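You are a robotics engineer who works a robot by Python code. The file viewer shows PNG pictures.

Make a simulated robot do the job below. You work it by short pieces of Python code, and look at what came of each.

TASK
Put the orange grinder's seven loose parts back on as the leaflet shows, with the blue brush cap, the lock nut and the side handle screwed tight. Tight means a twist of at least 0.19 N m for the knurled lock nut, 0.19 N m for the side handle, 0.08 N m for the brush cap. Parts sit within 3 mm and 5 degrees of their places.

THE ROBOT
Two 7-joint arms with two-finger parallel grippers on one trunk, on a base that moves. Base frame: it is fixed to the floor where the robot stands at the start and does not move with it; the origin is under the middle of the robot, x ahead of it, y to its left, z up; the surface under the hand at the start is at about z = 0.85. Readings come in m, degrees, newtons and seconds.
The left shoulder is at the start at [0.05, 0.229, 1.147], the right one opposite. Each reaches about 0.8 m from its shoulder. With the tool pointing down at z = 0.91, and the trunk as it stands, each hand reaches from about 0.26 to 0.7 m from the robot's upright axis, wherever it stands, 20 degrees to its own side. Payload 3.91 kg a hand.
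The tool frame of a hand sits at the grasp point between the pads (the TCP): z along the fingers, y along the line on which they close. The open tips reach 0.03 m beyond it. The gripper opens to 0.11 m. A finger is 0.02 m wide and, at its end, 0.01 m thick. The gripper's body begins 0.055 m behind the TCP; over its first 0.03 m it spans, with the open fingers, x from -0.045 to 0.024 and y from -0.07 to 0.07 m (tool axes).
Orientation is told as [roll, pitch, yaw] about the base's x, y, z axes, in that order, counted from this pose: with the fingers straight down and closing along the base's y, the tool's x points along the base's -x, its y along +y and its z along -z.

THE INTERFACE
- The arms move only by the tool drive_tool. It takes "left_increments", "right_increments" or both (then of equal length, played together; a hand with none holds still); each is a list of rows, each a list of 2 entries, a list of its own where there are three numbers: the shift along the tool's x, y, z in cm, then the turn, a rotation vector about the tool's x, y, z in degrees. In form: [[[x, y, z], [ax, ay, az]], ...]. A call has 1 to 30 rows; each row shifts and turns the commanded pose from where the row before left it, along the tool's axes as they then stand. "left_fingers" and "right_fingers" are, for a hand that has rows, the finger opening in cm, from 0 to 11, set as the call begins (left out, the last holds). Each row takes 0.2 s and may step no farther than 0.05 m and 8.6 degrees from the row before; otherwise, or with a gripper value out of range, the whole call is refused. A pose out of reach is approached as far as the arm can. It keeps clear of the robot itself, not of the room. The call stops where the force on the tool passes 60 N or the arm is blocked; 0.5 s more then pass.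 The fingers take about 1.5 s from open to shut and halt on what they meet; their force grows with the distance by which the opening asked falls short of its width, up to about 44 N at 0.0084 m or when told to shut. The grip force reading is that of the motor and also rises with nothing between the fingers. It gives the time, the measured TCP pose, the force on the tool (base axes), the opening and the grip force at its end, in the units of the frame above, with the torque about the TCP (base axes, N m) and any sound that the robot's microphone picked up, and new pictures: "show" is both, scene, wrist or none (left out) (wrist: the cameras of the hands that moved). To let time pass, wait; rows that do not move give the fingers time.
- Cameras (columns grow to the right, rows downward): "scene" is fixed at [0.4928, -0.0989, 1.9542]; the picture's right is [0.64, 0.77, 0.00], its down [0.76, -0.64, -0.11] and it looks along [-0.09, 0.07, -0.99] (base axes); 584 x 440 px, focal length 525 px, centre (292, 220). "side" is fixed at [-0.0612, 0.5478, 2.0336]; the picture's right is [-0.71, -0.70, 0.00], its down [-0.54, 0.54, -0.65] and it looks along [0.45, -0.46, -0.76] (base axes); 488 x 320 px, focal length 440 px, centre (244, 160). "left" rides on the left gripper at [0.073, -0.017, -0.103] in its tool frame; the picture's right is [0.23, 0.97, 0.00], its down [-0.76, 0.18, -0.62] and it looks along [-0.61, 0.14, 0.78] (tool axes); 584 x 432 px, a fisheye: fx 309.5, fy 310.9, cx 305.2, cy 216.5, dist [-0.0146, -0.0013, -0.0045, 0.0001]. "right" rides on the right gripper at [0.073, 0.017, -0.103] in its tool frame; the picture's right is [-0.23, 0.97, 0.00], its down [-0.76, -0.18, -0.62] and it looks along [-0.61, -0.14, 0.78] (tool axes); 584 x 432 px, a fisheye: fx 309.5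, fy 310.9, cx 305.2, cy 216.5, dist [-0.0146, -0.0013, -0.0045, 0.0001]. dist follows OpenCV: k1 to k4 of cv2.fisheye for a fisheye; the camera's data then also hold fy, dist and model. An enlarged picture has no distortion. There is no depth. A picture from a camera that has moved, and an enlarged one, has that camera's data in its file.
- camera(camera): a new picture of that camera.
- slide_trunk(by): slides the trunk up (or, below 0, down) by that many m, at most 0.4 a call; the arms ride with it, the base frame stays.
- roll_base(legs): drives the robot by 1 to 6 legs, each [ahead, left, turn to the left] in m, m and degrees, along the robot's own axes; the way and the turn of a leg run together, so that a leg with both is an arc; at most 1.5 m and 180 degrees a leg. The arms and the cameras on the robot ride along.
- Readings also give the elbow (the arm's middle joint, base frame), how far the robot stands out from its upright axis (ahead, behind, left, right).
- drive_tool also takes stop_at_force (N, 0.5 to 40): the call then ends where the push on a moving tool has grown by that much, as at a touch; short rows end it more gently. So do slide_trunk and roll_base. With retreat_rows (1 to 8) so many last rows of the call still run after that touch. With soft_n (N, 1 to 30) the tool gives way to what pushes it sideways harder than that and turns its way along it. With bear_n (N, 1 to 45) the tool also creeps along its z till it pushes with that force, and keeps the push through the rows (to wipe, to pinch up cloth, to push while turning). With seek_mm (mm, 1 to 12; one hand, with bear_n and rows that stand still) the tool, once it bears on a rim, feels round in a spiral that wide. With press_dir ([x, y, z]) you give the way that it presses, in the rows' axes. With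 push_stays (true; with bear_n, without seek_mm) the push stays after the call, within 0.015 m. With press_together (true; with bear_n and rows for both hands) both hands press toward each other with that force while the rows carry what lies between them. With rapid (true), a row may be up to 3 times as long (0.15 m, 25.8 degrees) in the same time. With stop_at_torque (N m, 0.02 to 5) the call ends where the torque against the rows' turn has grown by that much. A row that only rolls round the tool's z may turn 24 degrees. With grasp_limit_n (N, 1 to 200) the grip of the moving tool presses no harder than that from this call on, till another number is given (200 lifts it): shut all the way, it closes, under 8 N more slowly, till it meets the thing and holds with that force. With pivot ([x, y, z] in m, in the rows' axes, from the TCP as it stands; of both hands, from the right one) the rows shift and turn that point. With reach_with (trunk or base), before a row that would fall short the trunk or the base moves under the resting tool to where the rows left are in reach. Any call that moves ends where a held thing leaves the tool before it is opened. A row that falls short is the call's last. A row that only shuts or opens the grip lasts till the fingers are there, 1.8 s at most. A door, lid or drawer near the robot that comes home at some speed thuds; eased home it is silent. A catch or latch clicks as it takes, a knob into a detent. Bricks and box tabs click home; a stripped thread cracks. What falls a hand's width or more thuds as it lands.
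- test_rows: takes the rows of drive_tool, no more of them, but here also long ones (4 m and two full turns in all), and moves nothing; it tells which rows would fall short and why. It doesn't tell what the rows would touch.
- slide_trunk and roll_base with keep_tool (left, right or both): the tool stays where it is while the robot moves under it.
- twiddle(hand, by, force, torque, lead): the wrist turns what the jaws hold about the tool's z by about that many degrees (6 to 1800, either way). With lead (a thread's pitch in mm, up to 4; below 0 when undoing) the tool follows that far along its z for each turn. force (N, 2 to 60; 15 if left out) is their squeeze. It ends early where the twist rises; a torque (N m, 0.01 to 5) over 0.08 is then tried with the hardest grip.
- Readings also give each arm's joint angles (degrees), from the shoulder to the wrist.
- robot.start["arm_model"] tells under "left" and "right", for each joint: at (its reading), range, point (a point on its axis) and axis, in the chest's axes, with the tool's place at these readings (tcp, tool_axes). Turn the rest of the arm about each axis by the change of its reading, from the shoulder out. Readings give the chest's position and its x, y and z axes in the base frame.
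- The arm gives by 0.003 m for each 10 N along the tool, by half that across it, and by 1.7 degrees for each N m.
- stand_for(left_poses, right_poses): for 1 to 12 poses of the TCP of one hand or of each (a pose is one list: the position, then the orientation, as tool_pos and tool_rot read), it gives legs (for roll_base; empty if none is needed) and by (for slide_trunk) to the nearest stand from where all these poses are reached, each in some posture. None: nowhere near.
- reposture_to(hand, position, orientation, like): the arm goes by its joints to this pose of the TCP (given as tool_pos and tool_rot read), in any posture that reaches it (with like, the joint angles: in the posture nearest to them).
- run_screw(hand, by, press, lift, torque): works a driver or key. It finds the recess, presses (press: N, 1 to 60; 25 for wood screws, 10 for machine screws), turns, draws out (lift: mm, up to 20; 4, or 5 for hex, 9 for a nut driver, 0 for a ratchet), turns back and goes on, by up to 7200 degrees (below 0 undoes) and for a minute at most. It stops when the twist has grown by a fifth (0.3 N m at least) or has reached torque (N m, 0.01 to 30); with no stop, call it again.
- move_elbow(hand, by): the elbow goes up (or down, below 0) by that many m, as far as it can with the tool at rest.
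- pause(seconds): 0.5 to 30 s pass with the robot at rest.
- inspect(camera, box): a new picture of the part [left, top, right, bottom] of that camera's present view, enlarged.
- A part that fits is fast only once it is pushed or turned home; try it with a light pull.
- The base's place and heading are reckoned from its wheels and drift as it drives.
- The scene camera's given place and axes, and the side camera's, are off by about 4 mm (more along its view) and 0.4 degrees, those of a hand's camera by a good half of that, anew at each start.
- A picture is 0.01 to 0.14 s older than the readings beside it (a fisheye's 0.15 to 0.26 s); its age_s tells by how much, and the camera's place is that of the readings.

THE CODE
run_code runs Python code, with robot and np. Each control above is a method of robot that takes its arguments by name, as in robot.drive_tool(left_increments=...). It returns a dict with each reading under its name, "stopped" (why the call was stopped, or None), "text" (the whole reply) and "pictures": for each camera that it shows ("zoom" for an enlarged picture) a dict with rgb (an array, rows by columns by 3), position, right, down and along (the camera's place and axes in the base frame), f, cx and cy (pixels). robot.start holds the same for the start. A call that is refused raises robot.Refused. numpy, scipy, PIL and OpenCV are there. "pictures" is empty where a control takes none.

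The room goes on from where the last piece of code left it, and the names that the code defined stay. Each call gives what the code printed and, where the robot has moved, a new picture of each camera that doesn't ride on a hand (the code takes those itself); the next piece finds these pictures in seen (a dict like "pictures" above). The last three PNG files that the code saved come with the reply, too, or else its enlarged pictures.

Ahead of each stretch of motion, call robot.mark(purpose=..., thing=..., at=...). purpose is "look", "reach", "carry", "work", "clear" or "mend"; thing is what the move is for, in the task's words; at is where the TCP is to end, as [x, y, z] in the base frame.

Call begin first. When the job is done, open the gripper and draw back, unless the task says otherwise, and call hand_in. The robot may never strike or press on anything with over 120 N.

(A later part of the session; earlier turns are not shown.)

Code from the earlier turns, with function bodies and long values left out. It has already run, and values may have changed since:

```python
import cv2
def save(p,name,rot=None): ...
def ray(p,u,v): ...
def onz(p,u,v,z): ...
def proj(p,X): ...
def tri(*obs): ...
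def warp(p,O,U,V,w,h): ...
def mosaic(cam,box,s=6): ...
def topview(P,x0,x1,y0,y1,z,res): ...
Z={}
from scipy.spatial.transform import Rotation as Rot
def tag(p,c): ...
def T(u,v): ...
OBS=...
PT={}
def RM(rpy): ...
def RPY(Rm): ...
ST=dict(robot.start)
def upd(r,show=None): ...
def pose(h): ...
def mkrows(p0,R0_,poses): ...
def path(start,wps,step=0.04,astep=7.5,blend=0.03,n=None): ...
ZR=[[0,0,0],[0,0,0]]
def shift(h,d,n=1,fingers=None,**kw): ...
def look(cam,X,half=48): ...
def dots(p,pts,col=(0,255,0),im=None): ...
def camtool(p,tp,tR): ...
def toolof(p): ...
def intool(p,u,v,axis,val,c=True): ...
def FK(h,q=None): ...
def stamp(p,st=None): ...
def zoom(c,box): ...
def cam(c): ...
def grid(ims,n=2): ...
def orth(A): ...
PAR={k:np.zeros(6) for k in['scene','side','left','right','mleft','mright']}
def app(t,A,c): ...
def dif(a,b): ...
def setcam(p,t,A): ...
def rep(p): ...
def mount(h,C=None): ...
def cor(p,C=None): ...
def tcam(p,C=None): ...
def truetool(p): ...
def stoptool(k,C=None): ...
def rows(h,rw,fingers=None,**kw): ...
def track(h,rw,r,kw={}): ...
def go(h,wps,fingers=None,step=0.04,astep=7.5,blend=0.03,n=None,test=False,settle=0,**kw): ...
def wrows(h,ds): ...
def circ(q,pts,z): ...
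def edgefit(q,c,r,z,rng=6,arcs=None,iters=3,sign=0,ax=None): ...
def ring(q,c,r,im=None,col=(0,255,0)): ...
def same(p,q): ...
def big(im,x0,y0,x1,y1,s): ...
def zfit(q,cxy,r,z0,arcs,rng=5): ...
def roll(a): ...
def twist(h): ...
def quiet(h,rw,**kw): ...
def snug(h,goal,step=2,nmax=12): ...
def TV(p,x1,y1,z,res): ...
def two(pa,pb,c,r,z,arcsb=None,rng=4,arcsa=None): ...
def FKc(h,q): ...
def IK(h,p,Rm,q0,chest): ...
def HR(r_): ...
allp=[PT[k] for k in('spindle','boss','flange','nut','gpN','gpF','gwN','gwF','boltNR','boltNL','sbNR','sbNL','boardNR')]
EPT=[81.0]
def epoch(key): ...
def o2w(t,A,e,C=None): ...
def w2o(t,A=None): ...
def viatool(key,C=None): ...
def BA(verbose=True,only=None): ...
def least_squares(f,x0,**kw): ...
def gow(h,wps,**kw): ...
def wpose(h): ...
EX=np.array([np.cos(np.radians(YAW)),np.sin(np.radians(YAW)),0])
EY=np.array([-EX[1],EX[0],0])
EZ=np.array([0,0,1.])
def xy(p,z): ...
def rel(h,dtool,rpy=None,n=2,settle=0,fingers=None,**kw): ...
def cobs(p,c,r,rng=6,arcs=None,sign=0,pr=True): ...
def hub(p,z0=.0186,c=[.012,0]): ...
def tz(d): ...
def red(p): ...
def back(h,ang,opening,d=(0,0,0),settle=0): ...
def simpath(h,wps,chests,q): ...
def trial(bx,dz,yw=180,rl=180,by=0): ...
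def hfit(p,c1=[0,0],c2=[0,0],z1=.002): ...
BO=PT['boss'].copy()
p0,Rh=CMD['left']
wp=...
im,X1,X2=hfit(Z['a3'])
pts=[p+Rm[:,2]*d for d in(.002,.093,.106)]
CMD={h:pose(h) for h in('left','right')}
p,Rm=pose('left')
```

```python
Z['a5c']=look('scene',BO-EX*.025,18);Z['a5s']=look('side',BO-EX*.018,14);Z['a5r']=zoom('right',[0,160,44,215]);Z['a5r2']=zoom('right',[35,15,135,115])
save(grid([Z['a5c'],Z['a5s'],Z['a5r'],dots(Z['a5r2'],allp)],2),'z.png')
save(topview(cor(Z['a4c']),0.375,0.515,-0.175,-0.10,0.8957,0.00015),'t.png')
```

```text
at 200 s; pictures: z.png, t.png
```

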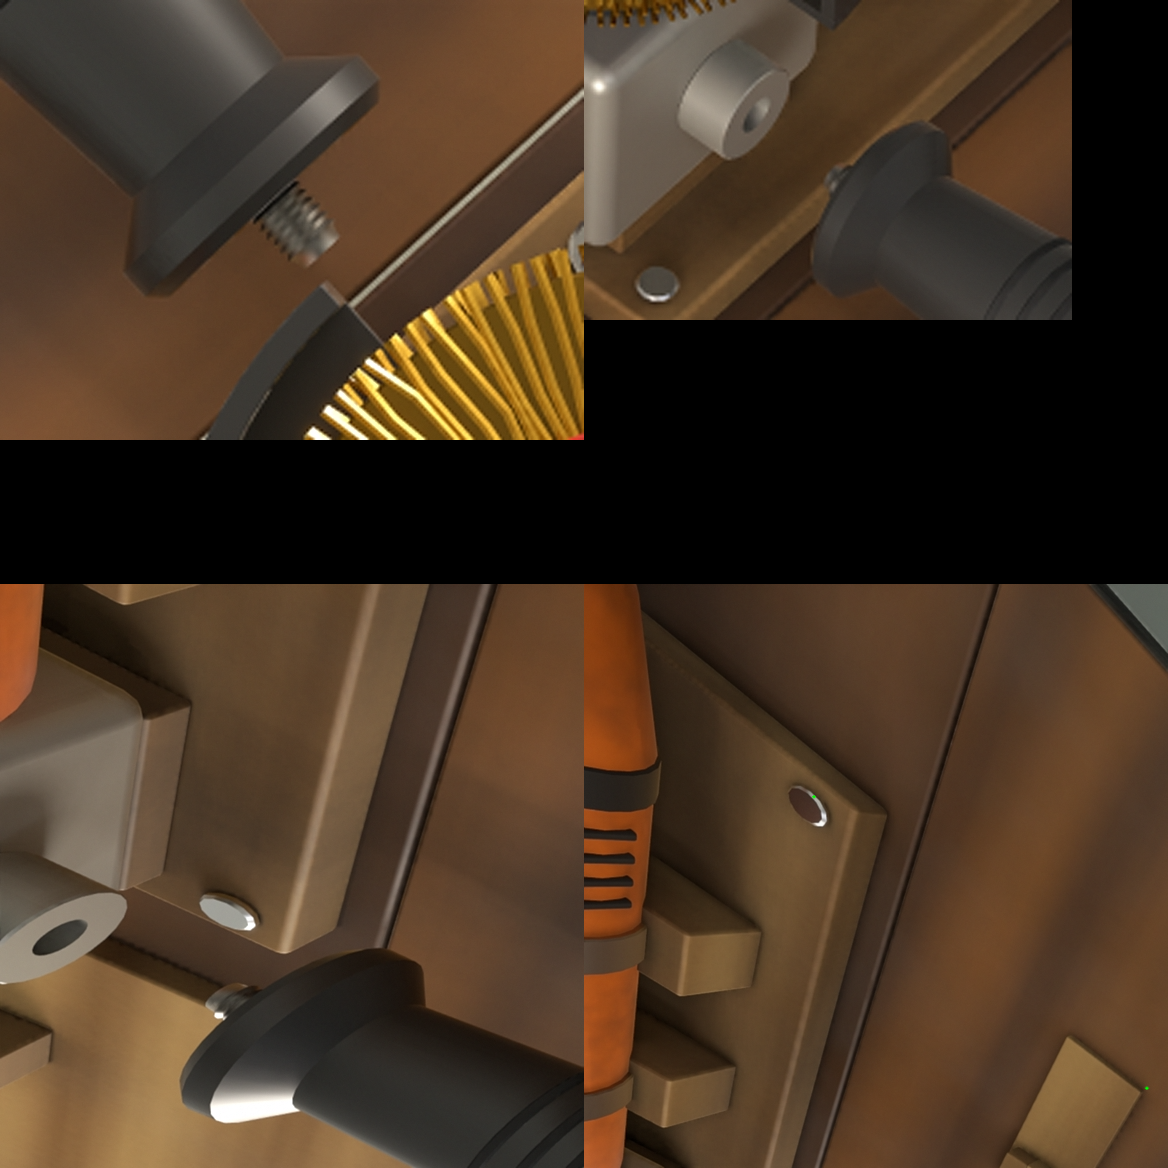

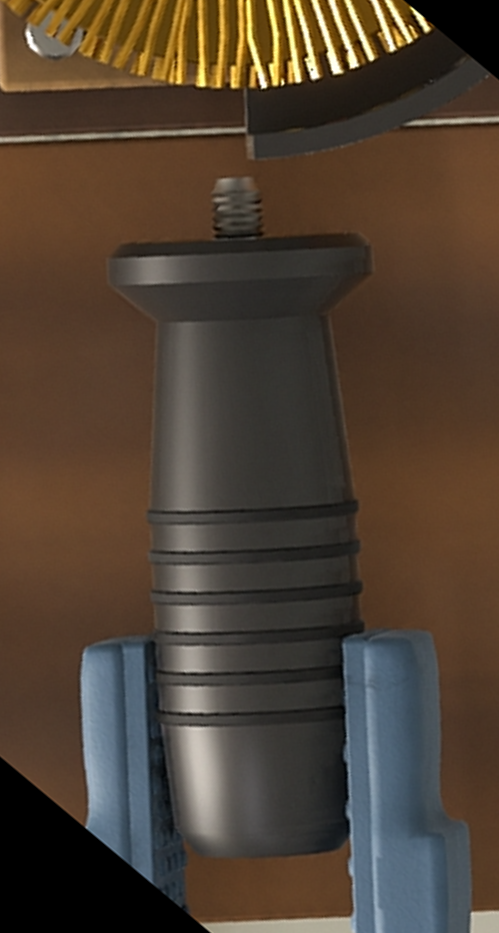

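```python
sv={k:PAR[k].copy() for k in PAR}
OBS['boss']+=[(Z['a5r'],59,353),(Z['a5s'],172,116)]
OBS['boltNL']+=[(Z['a5r'],225,328),(Z['a5s'],73,283),(Z['a4'],145,315)]
OBS['boltNR'].append((Z['a5r2'],221.5,222));OBS['sbNR'].append((Z['a5r2'],556,508))
BA(False,only=['boss','boltNL','boltNR','collar']);print(PAR['ep2'].round(4));BO=PT['boss'].copy()
qs=cor(Z['a5c']);qr=cor(Z['a5r']);qd=cor(Z['a5s'])
tip,e=tri((qs,324,252),(qr,222,412));print(tip,e,'rel',np.array([EX,EY,EZ])@(tip-BO))
def vring(q,c,r,im=None,col=(0,255,0)):
    im=q['rgb'].copy() if im is None else im;th=np.radians(np.arange(0,360,8.))
    for u,v in proj(q,c+r*(np.cos(th)[:,None]*EY+np.sin(th)[:,None]*EZ)): cv2.circle(im,(int(round(u*16)),int(round(v*16))),10,col,-1,cv2.LINE_AA,4)
    return im
def crop(q,X,h_,s_):
    u,v=proj(q,X).astype(int);H,W=q['rgb'].shape[:2];x0=int(np.clip(u-h_,0,W-2*h_));y0=int(np.clip(v-h_,0,H-2*h_))
    return dict(q,rgb=big(q['rgb'],x0,y0,x0+2*h_,y0+2*h_,s_),f=q['f']*s_,cx=(q['cx']-x0+.5)*s_-.5,cy=(q['cy']-y0+.5)*s_-.5)
ims=[]
for q in(crop(qr,tip,220,2),crop(qd,tip,150,3),crop(qs,tip-EX*.01,200,2),crop(cor(Z['k0']),BO+EX*.02,200,2)):
    im=vring(q,BO,.004);im=vring(q,BO,.0103,im);im=vring(q,tip,.0027,im);im=vring(q,tip-EX*.0155,.020,im,(255,255,0));im=vring(q,tip-EX*.0115,.020,im,(255,0,0));ims.append(im)
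save(grid(ims),'z.png')
```

```text
boltNR [ 0.5208 -0.3409  0.8627] sd [0.4 0.4 0.7] [0.5, 0.5, 0.12, 0.25, 0.14, 0.27, 0.45, 0.2]
boltNL [ 0.511  -0.1088  0.8629] sd [0.4 0.4 0.6] [0.04, 0.45, 0.48, 0.24, 0.22, 0.14, 0.05, 0.17, 0.21]
boss [ 0.5088 -0.1348  0.8974] sd [0.4 0.4 0.6] [0.03, 0.28, 0.14, 0.2, 0.14, 0.25]
collar [ 0.5509 -0.1332  0.9428] sd [0.5 0.4 0.9] [0.28, 0.14, 0.1]
[-0.002  -0.0051 -0.      0.     -0.      0.0018]
[ 0.48838638 -0.13532457  0.89483839] [0.00015089226152689884, 0.00015089226152693622] rel [-0.02043635  0.0002819  -0.00256218]
at 200 s; pictures: z.png
```

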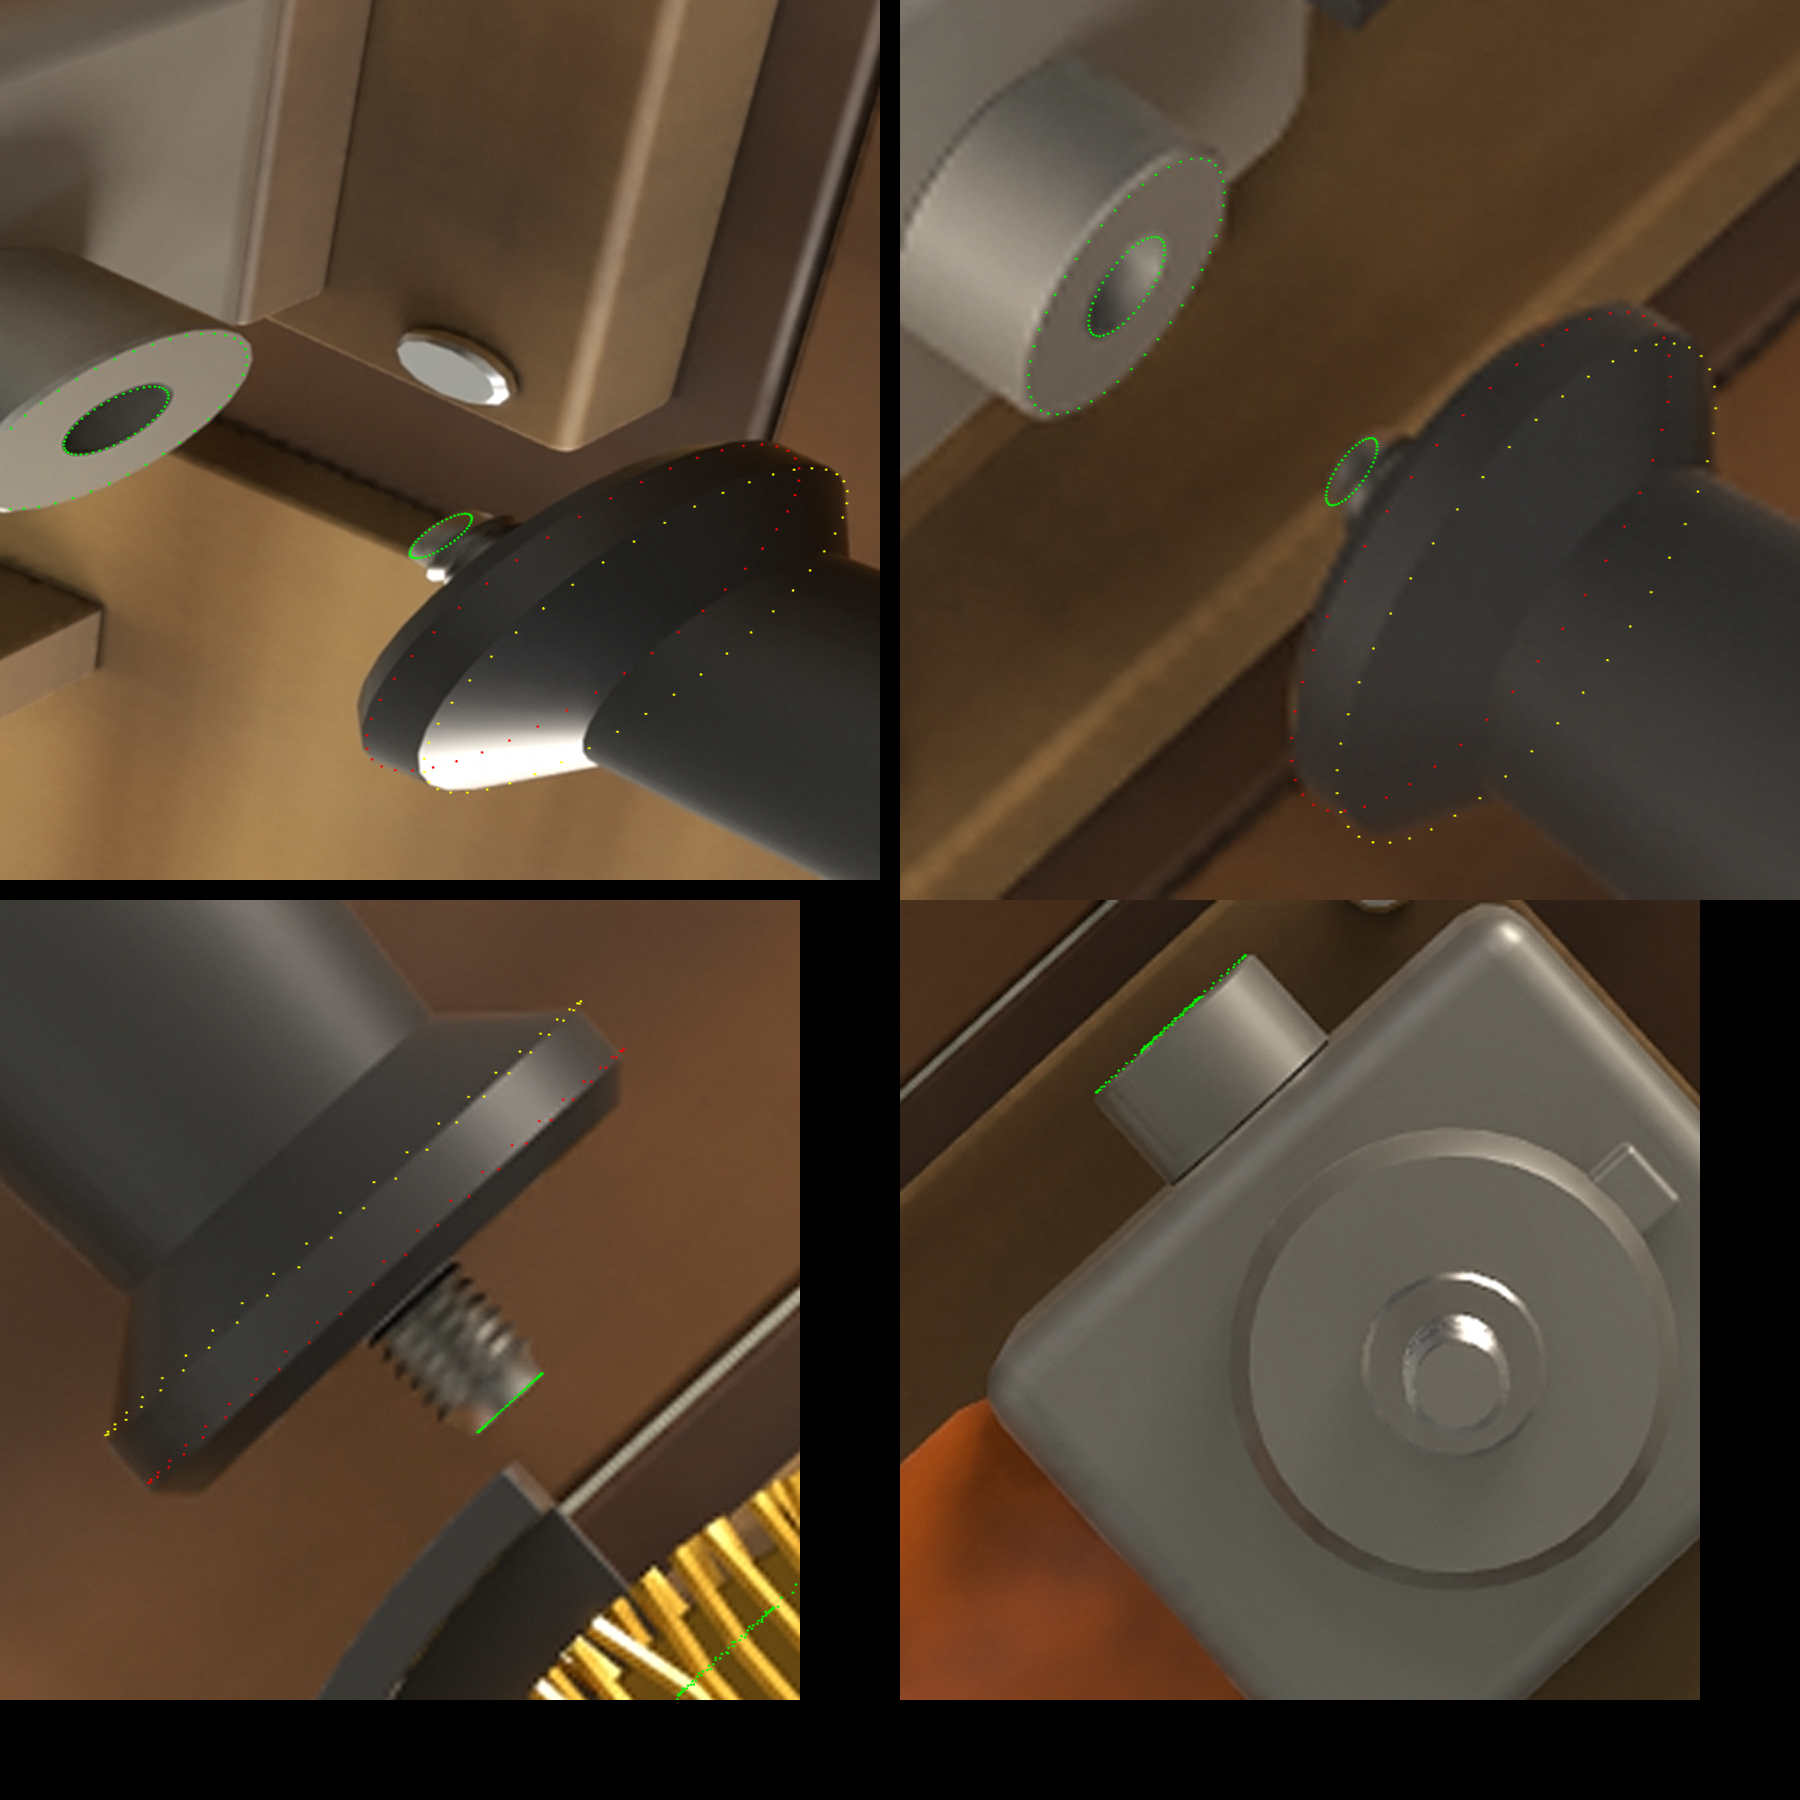

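```python
CMD['left']=pose('left');Rm=CMD['left'][1]
rv=list(map(float,Rm.T@(-EY*0.3)))
rw=wrows('left',[EX*.004+EZ*.0017-EY*.0002])
rw[0][1]=rv
rw+=[tz(.45)]*3+[tz(.15)]*9
rows('left',rw,stop_at_force=5)
def hv():
    Z['a6c']=look('scene',BO-EX*.06,50);Z['a6s']=look('side',BO-EX*.018,14);Z['a6r']=zoom('right',[0,160,44,215]);Z['a6']=look('left',o2w(*pose('left'),2)[0]+EX*.035,85)
    im=hfit(Z['a6'])[0]
    t=topview(cor(Z['a6c']),0.345,0.515,-0.22,-0.05,BO[2],0.0003)
    save(grid([t,Z['a6s'],Z['a6r'],im],2),'z.png');print(pose('left')[1][:,2])
hv()
```

```text
left t 202.7 pos [0.4152, -0.1364, 0.8982] rot [89.3, 75.0, -88.4] F [-0.7, 2.1, -0.6] T [-0.03, 0.0, 0.0] w 0.0289 g 44.1 q [109.2, 0.4, -129.3, 98.1, -163.8, 87.2, 144.5]
STOPPED stopped in row 11 (left hand): the force on the tool changed by as much as was asked; the commanded pose now lies on the row's line, as far along as the tool got
  > left joints allow a turn about the tool's z of: [330.0, -20.0]
  (resync) [-0.0072 -0.0002  0.0012]
(array([-0.0020315 ,  0.00079723,  0.002     ]), np.float64(0.01133138190134369), 0.037354345716826554) [-0.0004  0.0004 -0.0002] (array([-0.00160188,  0.00065413,  0.0905    ]), np.float64(0.02055733145753763), 0.04552566322050741)
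[ 0.99920602  0.03971567 -0.00316199]
at 203 s; pictures: scene, side, z.png
```

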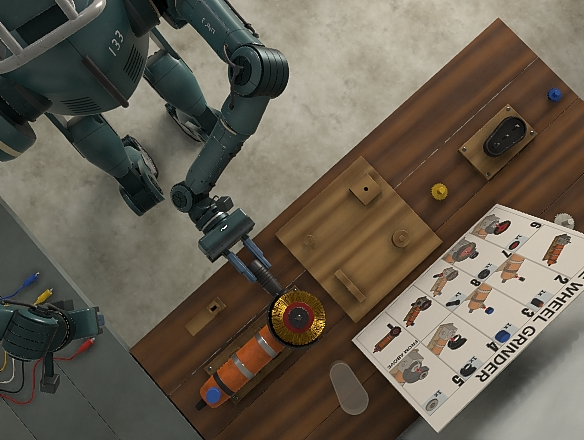

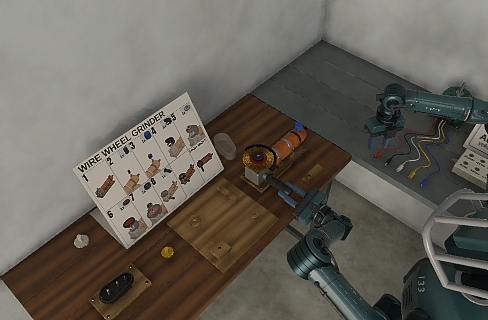

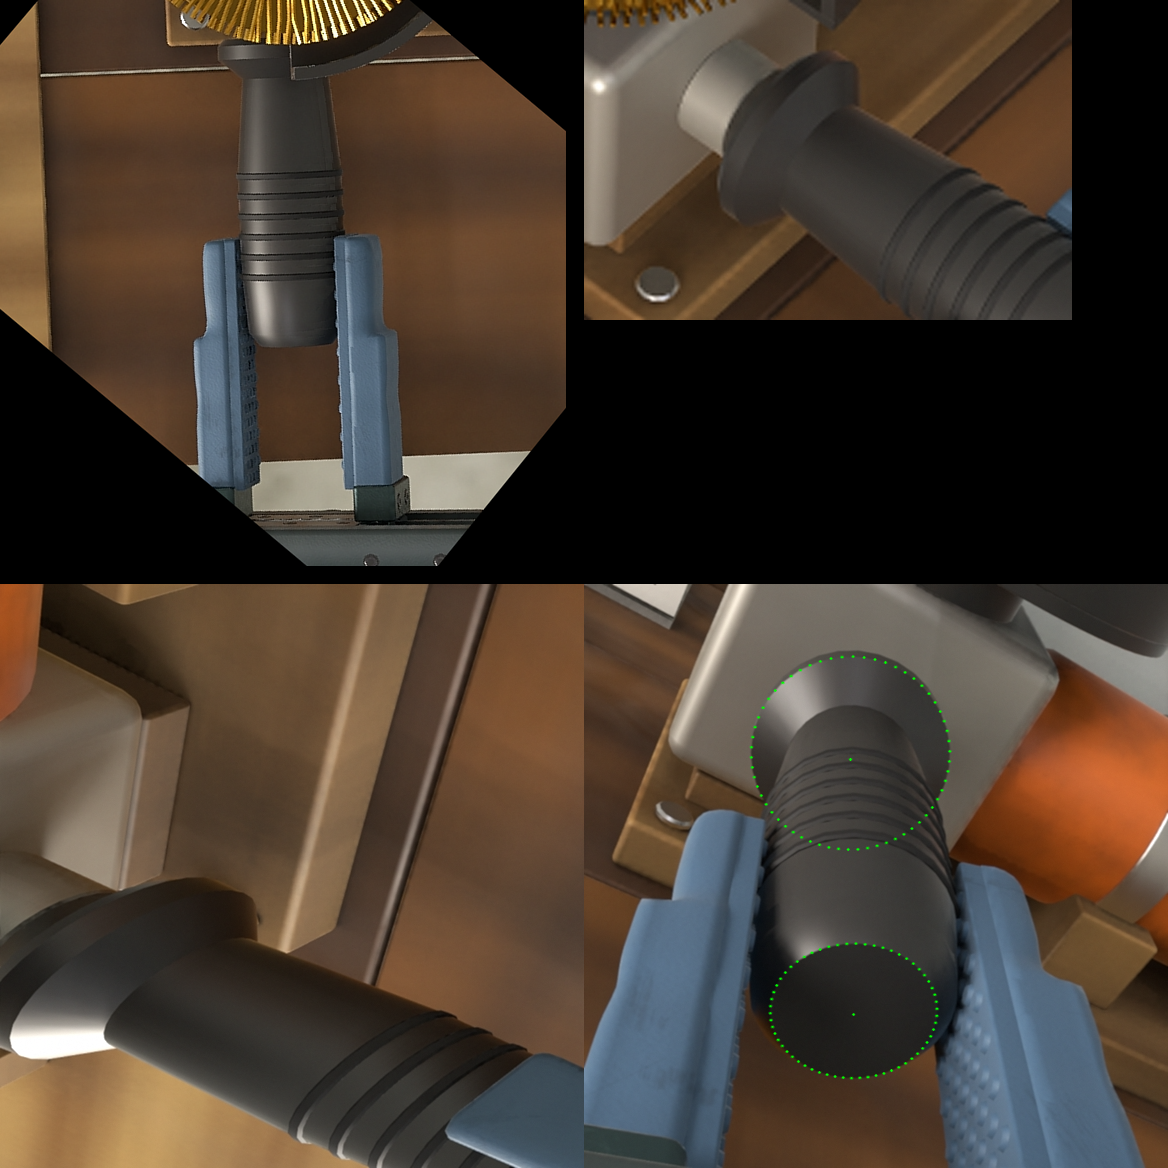

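```python
robot.mark(purpose='work',thing='side handle',at=[0.42,-0.136,0.898])
rw=[roll(8)]+[roll(14)]*22+[roll(8)]
print(robot.test_rows(left_increments=rw)['text'])
rw=[wrows('left',[[0,.0005,0]])[0]]+rw
r=rows('left',rw,bear_n=4,stop_at_torque=0.15,grasp_limit_n=25)
def hv():
    Z['a6c']=look('scene',BO-EX*.06,50);Z['a6s']=look('side',BO-EX*.018,14);Z['a6r']=zoom('right',[0,160,44,215]);Z['a6']=look('left',o2w(*pose('left'),2)[0]+EX*.035,85)
    t=topview(cor(Z['a6c']),0.345,0.515,-0.22,-0.05,BO[2],0.0003)
    save(grid([t,Z['a6s'],Z['a6r'],Z['a6']],2),'z.png');print(pose('left')[1][:,2])
hv()
```

```text
every row is in reach
left t 208.1 pos [0.4166, -0.1373, 0.8973] rot [90.1, 39.2, -87.5] F [-3.1, 1.9, -0.3] T [-0.02, -0.01, 0.0] w 0.029 g 27.4 q [123.8, -16.5, -147.8, 97.7, -147.2, 77.6, -158.5]
  > left joints allow a turn about the tool's z of: [10.0, -350.0]
  (resync) [ 0.0014 -0.0014 -0.0009]
[0.99909482 0.04251727 0.00135253]
at 208 s; pictures: scene, side, z.png
```

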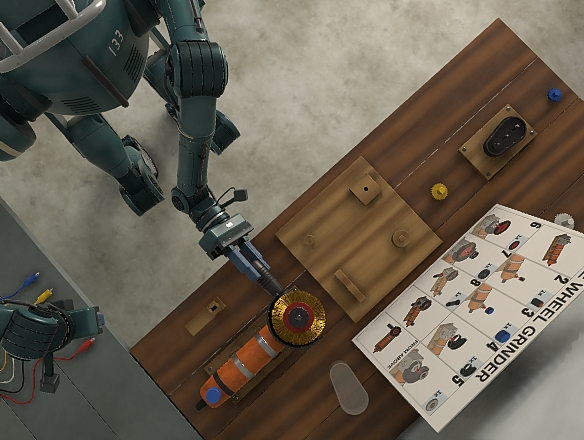

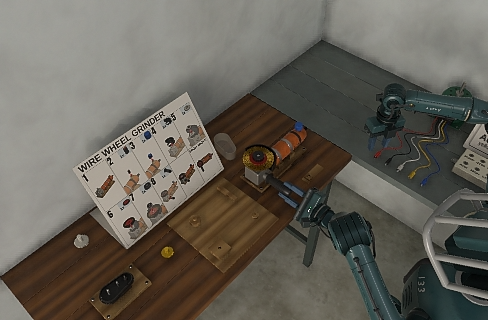

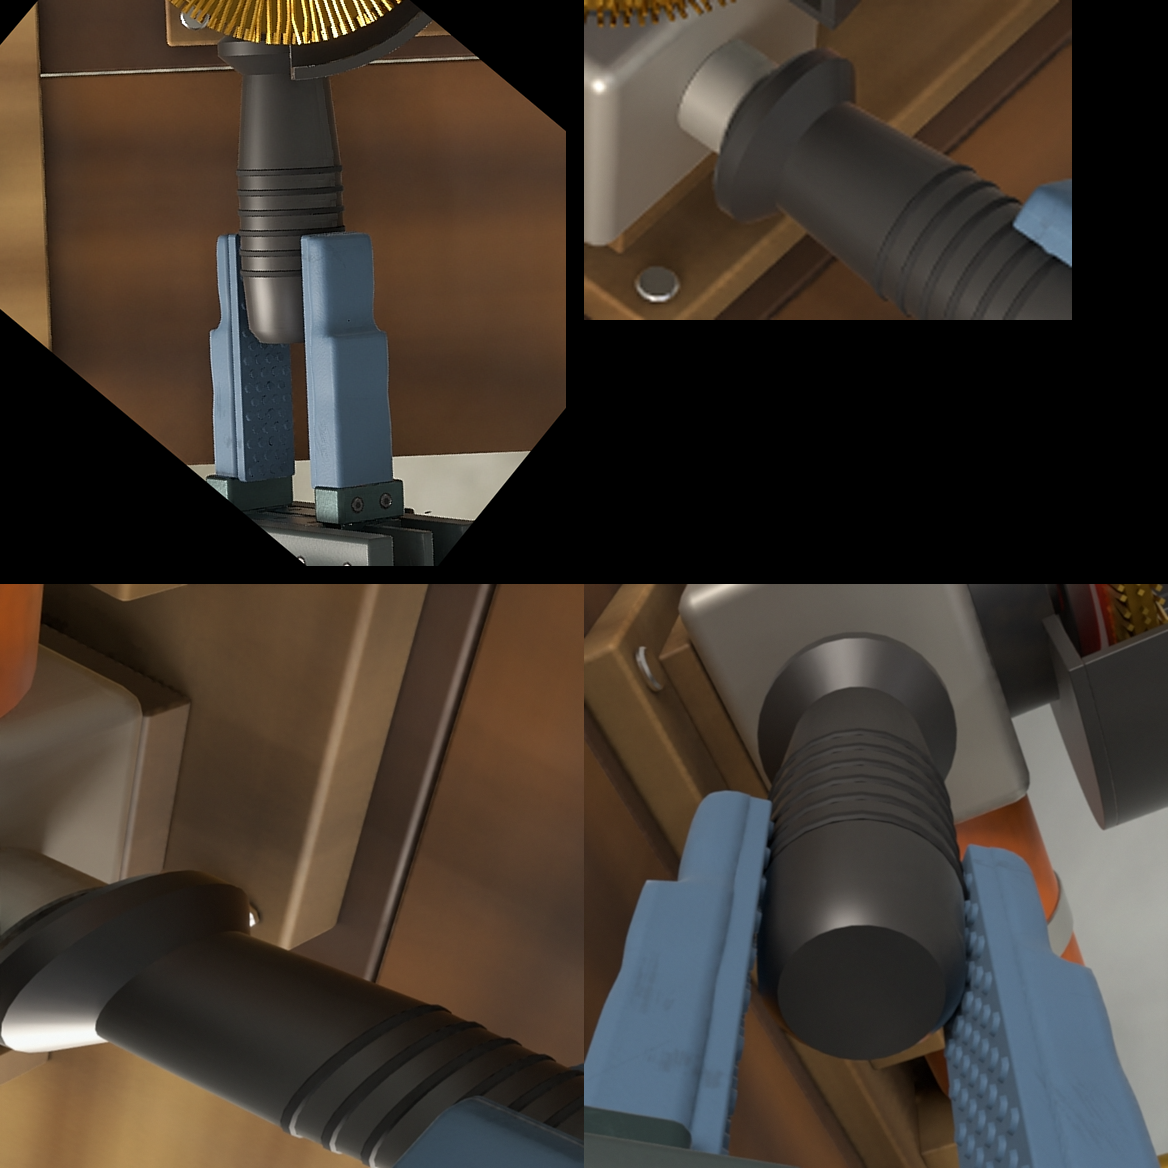

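```python
r=rows('left',[tz(-.13),tz(-.13),ZR,ZR])
if ST['left_wrist_force'][0]>2:
    back('left',324,4.4,(0,.0004,0))
    rows('left',[ZR],fingers=0,grasp_limit_n=25)
    rw=[roll(10)]+[roll(16)]*19+[roll(10)]
    r=rows('left',rw,bear_n=3,stop_at_torque=0.15)
hv()
```

```text
left t 208.9 pos [0.4166, -0.1373, 0.8974] rot [90.1, 39.2, -87.5] F [0.9, 2.2, -1.1] T [0.02, -0.01, 0.01] w 0.029 g 27.7 q [122.4, -14.2, -145.6, 97.8, -149.1, 79.1, -161.0]
  > left_mean force: [1.08, 1.75, -0.45]
  > right_mean force: [-0.91, 0.11, -0.24]
  > left joints allow a turn about the tool's z of: [10.0, -350.0]
[0.99909482 0.04251727 0.00135253]
at 209 s; pictures: scene, side, z.png
```

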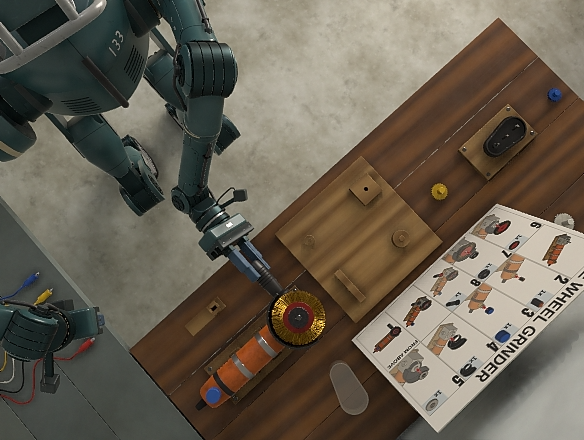

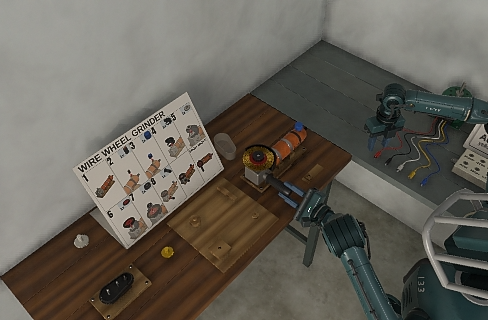

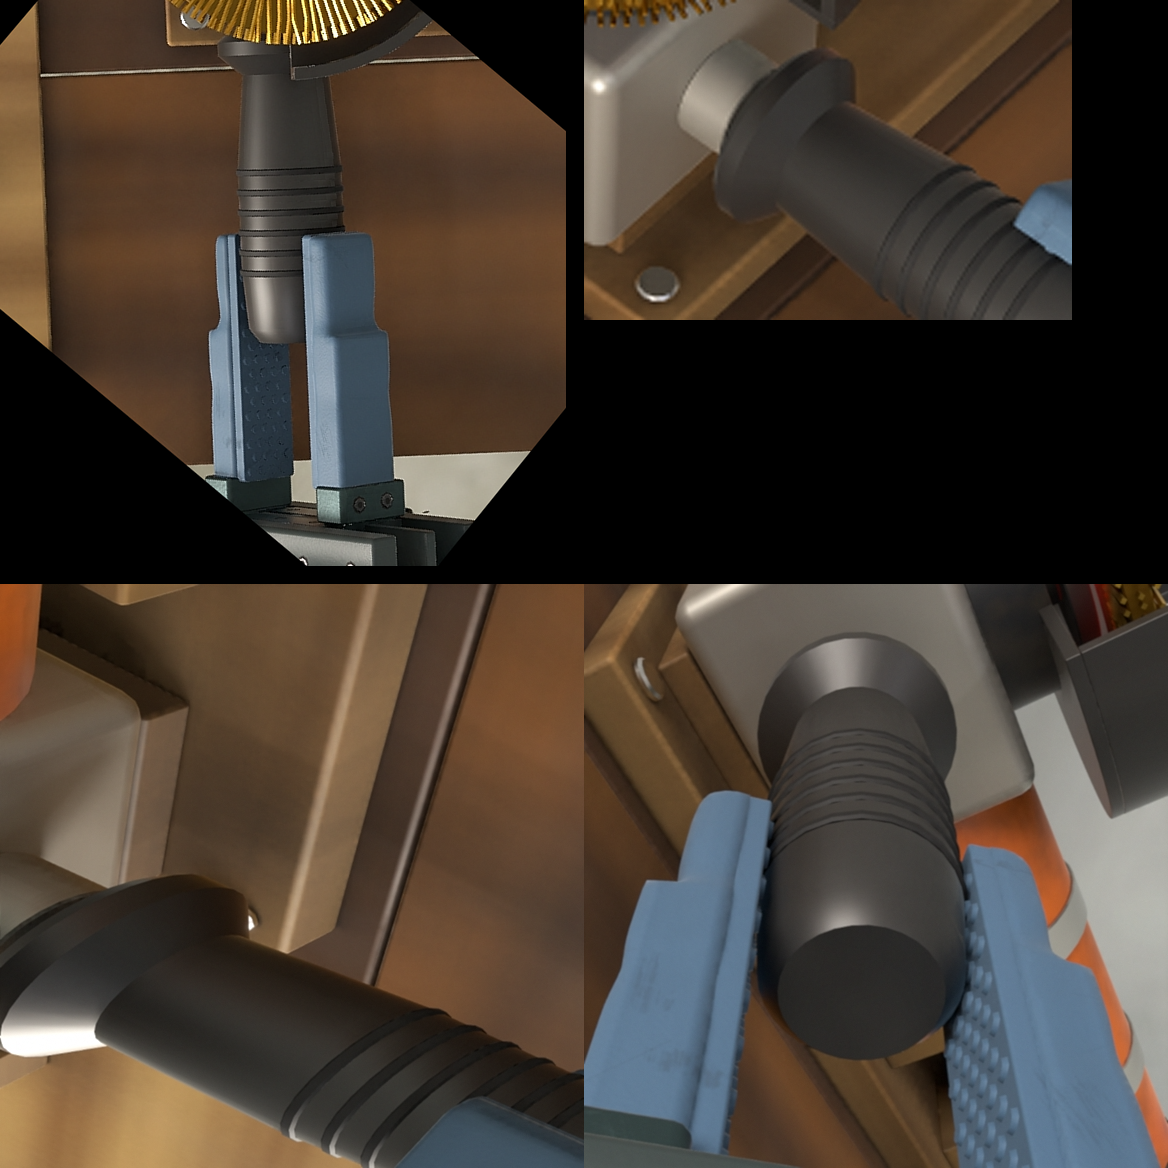

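```python
r=rows('left',[tz(-.2),ZR,ZR])
if r['left_mean force'][0]>2.2:
    back('left',324,4.4,EX*.003+[0,.0005,0],settle=1)
    hv()
```

```text
left t 209.6 pos [0.4165, -0.1373, 0.8974] rot [90.0, 39.2, -87.5] F [7.9, 1.9, -3.4] T [0.02, 0.0, -0.05] w 0.029 g 27.9 q [122.5, -14.2, -145.6, 97.9, -149.0, 79.1, -161.0]
  > left_mean force: [7.91, 1.46, -2.37]
  > right_mean force: [0.4, -0.2, -0.39]
  > left joints allow a turn about the tool's z of: [10.0, -350.0]
left t 214.2 pos [0.4169, -0.1375, 0.8975] rot [90.1, 74.9, -87.5] F [0.1, -0.4, -0.3] T [-0.03, 0.0, 0.02] w 0.0443 g 0.1 q [109.1, 0.4, -129.3, 97.8, -164.2, 87.0, 144.5]
  > left joints allow a turn about the tool's z of: [330.0, -20.0]
[9.99120202e-01 4.19358580e-02 4.54665908e-04]
at 214 s; pictures: scene, side, z.png
```

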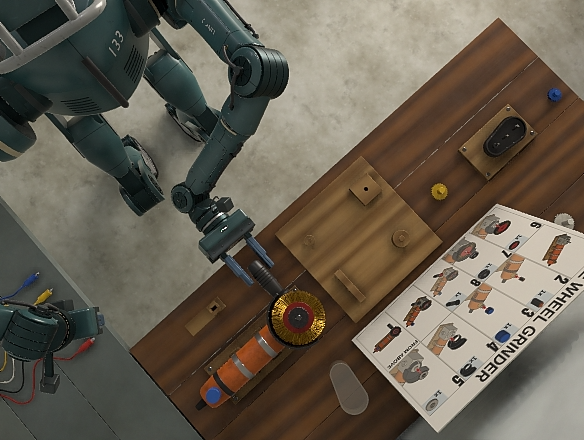

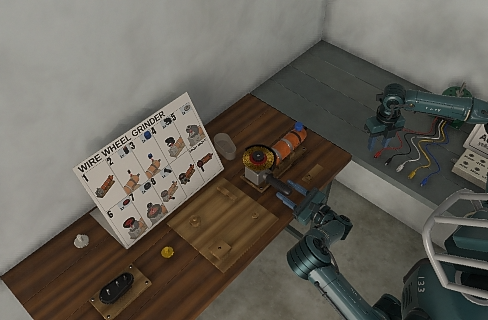

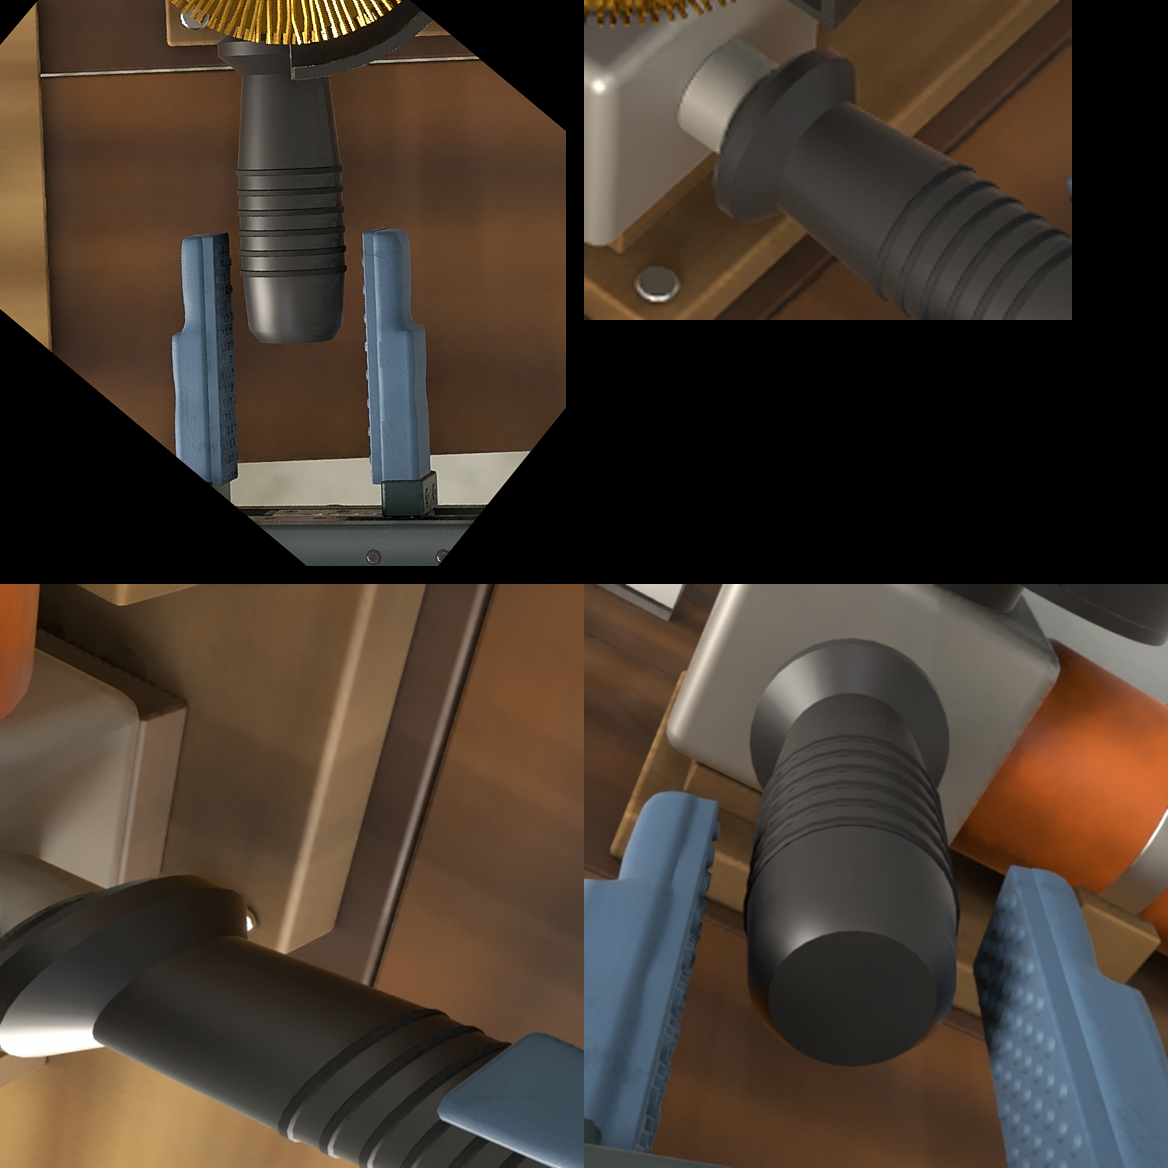

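```python
rows('left',wrows('left',[[0,.001,0]])+[ZR]*3,fingers=0,grasp_limit_n=22)
rw=[roll(10)]+[roll(15.2)]*20+[roll(10)]
for i in range(3):
    r=rows('left',rw,bear_n=3,stop_at_torque=0.15)
    if r['stopped'] or i==2: break
    r=back('left',324,4.4,-EX*.0018)
    if r['stopped']: break
    rows('left',[ZR],fingers=0)
hv()
```

```text
left t 215.2 pos [0.4166, -0.1372, 0.8976] rot [90.1, 75.0, -87.8] F [0.3, -0.2, -0.4] T [-0.01, 0.0, 0.02] w 0.0289 g 20.2 q [109.0, 0.6, -129.2, 98.0, -164.4, 86.9, 144.5]
  > left_mean force: [0.36, -0.66, 0.28]
  > right_mean force: [0.07, -0.07, -0.14]
  > left joints allow a turn about the tool's z of: [330.0, -20.0]
left t 220.0 pos [0.418, -0.1365, 0.8974] rot [89.9, 39.3, -87.7] F [-1.5, -2.9, 3.0] T [-0.03, 0.15, 0.13] w 0.0288 g 20.1 q [123.9, -16.2, -147.6, 97.6, -147.3, 77.2, -158.9]
  > left joints allow a turn about the tool's z of: [10.0, -350.0]
  (resync) [ 0.0019 -0.0002 -0.    ]
left t 224.1 pos [0.4164, -0.1357, 0.8963] rot [90.5, 75.3, -87.3] F [0.3, -0.1, 1.1] T [-0.01, 0.0, -0.01] w 0.0437 g 0.1 q [108.9, 0.6, -129.2, 97.8, -164.5, 87.1, 144.1]
  > left joints allow a turn about the tool's z of: [330.0, -20.0]
left t 225.3 pos [0.4173, -0.1361, 0.8977] rot [90.5, 75.2, -87.3] F [-0.4, 0.3, 0.3] T [0.05, -0.01, -0.01] w 0.0287 g 19.1 q [108.9, 0.7, -129.0, 97.9, -164.6, 87.1, 144.0]
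  > left_mean force: [-0.1, 0.06, 0.2]
  > right_mean force: [-0.05, 0.1, -0.11]
  > left joints allow a turn about the tool's z of: [330.0, -20.0]
left t 230.2 pos [0.4192, -0.1364, 0.8968] rot [89.9, 39.5, -87.7] F [-3.4, -0.5, 0.3] T [-0.01, 0.03, 0.02] w 0.0287 g 18.9 q [123.8, -16.2, -147.7, 97.5, -147.4, 77.1, -159.1]
  > left joints allow a turn about the tool's z of: [10.0, -350.0]
  (resync) [ 0.0027 -0.0001 -0.0005]
left t 234.2 pos [0.4182, -0.1356, 0.897] rot [90.4, 75.0, -87.3] F [0.3, -0.4, 0.4] T [0.03, 0.01, 0.0] w 0.0441 g 0.0 q [109.0, 0.5, -129.4, 97.6, -164.4, 86.8, 144.5]
  > left joints allow a turn about the tool's z of: [330.0, -20.0]
left t 235.4 pos [0.4181, -0.136, 0.8977] rot [90.3, 75.1, -87.6] F [2.4, -3.5, 0.8] T [0.04, 0.0, 0.07] w 0.0281 g 20.7 q [109.0, 0.6, -129.3, 97.7, -164.5, 86.7, 144.4]
  > left_mean force: [0.4, -0.5, 0.12]
  > right_mean force: [-0.1, 0.18, -0.16]
  > left joints allow a turn about the tool's z of: [330.0, -20.0]
left t 240.2 pos [0.4181, -0.1358, 0.8973] rot [90.1, 39.4, -87.8] F [-4.9, -3.0, 2.3] T [-0.01, -0.06, -0.02] w 0.0281 g 20.8 q [123.4, -15.9, -147.7, 97.3, -148.1, 77.2, -159.1]
  > left joints allow a turn about the tool's z of: [10.0, -350.0]
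  (resync) [0.0005 0.0005 0.0004]
[0.99930392 0.03728075 0.00134867]
at 240 s; pictures: scene, side, z.png
```

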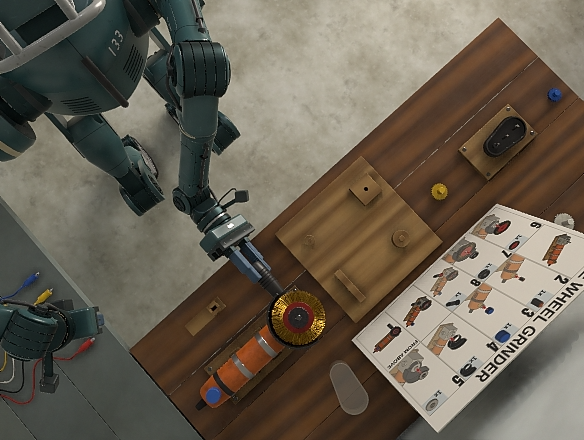

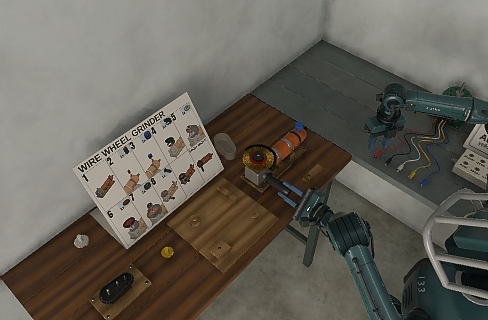

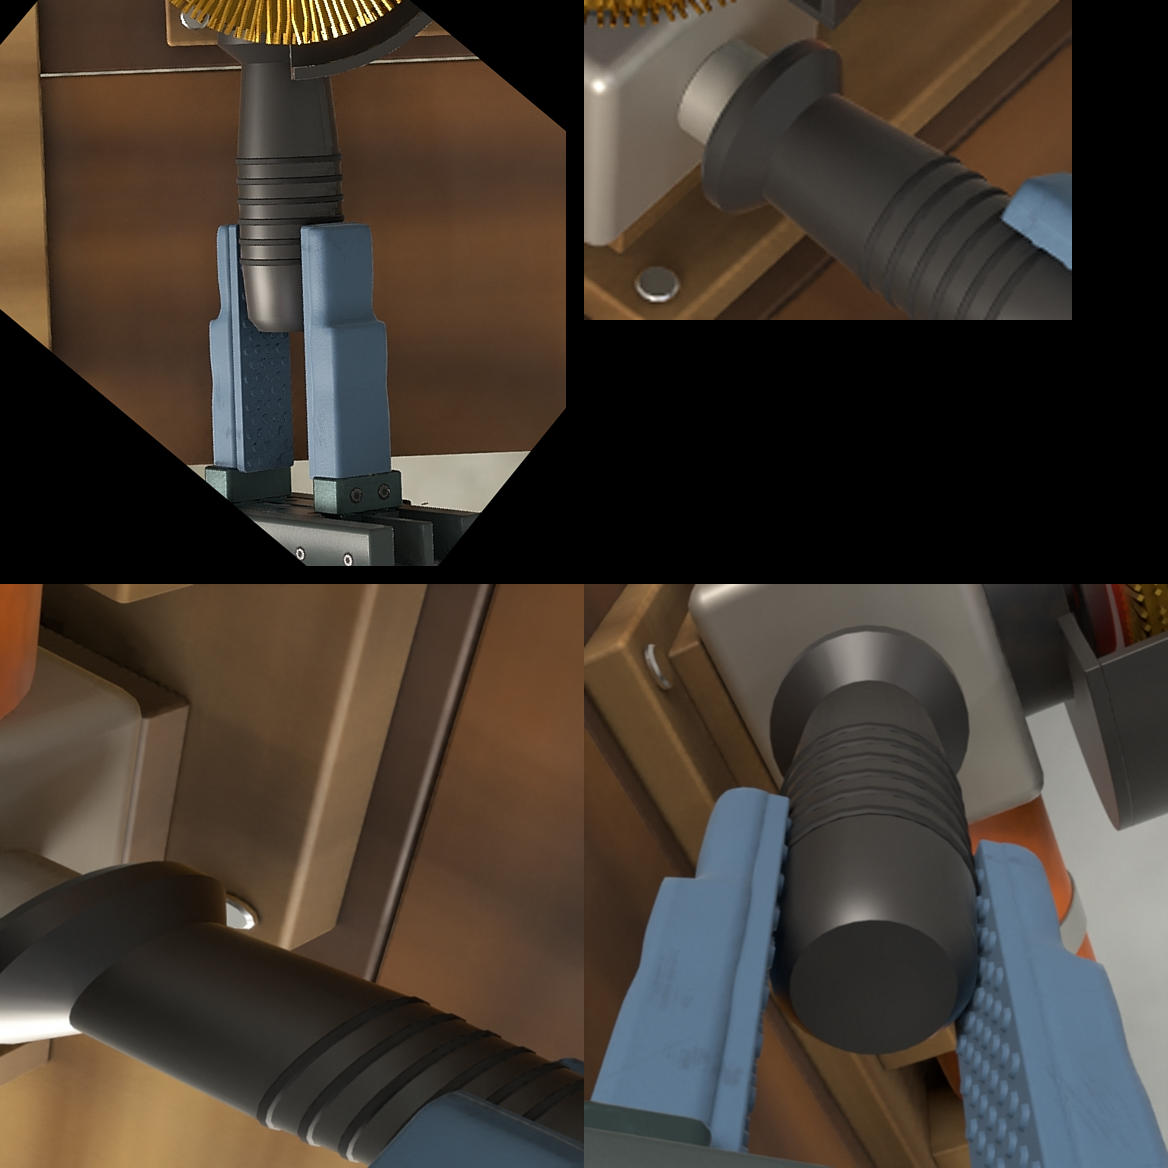

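```python
r=back('left',236,4.4,-EX*.0015+[0,-.0004,.0003])
rows('left',[ZR],fingers=0,grasp_limit_n=25)
r=rows('left',[roll(10)]*23,bear_n=3,stop_at_torque=0.15)
hv()
```

```text
left t 243.5 pos [0.4193, -0.1361, 0.897] rot [-90.0, 16.9, 92.5] F [-0.2, 0.6, -0.9] T [-0.01, 0.0, -0.02] w 0.0439 g 0.0 q [108.6, 0.6, -129.1, 97.1, -164.4, 86.6, 56.0]
  > left joints allow a turn about the tool's z of: [240.0, -110.0]
left t 244.7 pos [0.42, -0.136, 0.898] rot [-90.0, 17.0, 92.5] F [0.1, 0.1, 2.1] T [0.04, 0.07, 0.01] w 0.0284 g 24.9 q [108.6, 0.6, -129.0, 97.1, -164.5, 86.8, 56.0]
  > left_mean force: [0.13, 0.25, 0.7]
  > right_mean force: [0.03, -0.05, -0.01]
  > left joints allow a turn about the tool's z of: [240.0, -110.0]
left t 248.0 pos [0.4205, -0.1363, 0.898] rot [90.3, -69.8, -87.8] F [0.3, -0.2, 1.3] T [0.22, -0.07, 0.06] w 0.0285 g 24.6 q [121.8, -13.7, -145.5, 97.1, -149.7, 78.8, -52.6]
STOPPED stopped in row 15 (left hand): the torque grew by the amount asked; the commanded pose is now the measured one
  > left joints allow a turn about the tool's z of: [120.0, -240.0]
  (resync) [ 0.0025 -0.0001  0.0004]
[0.99906058 0.04329758 0.00180797]
at 248 s; pictures: scene, side, z.png
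```

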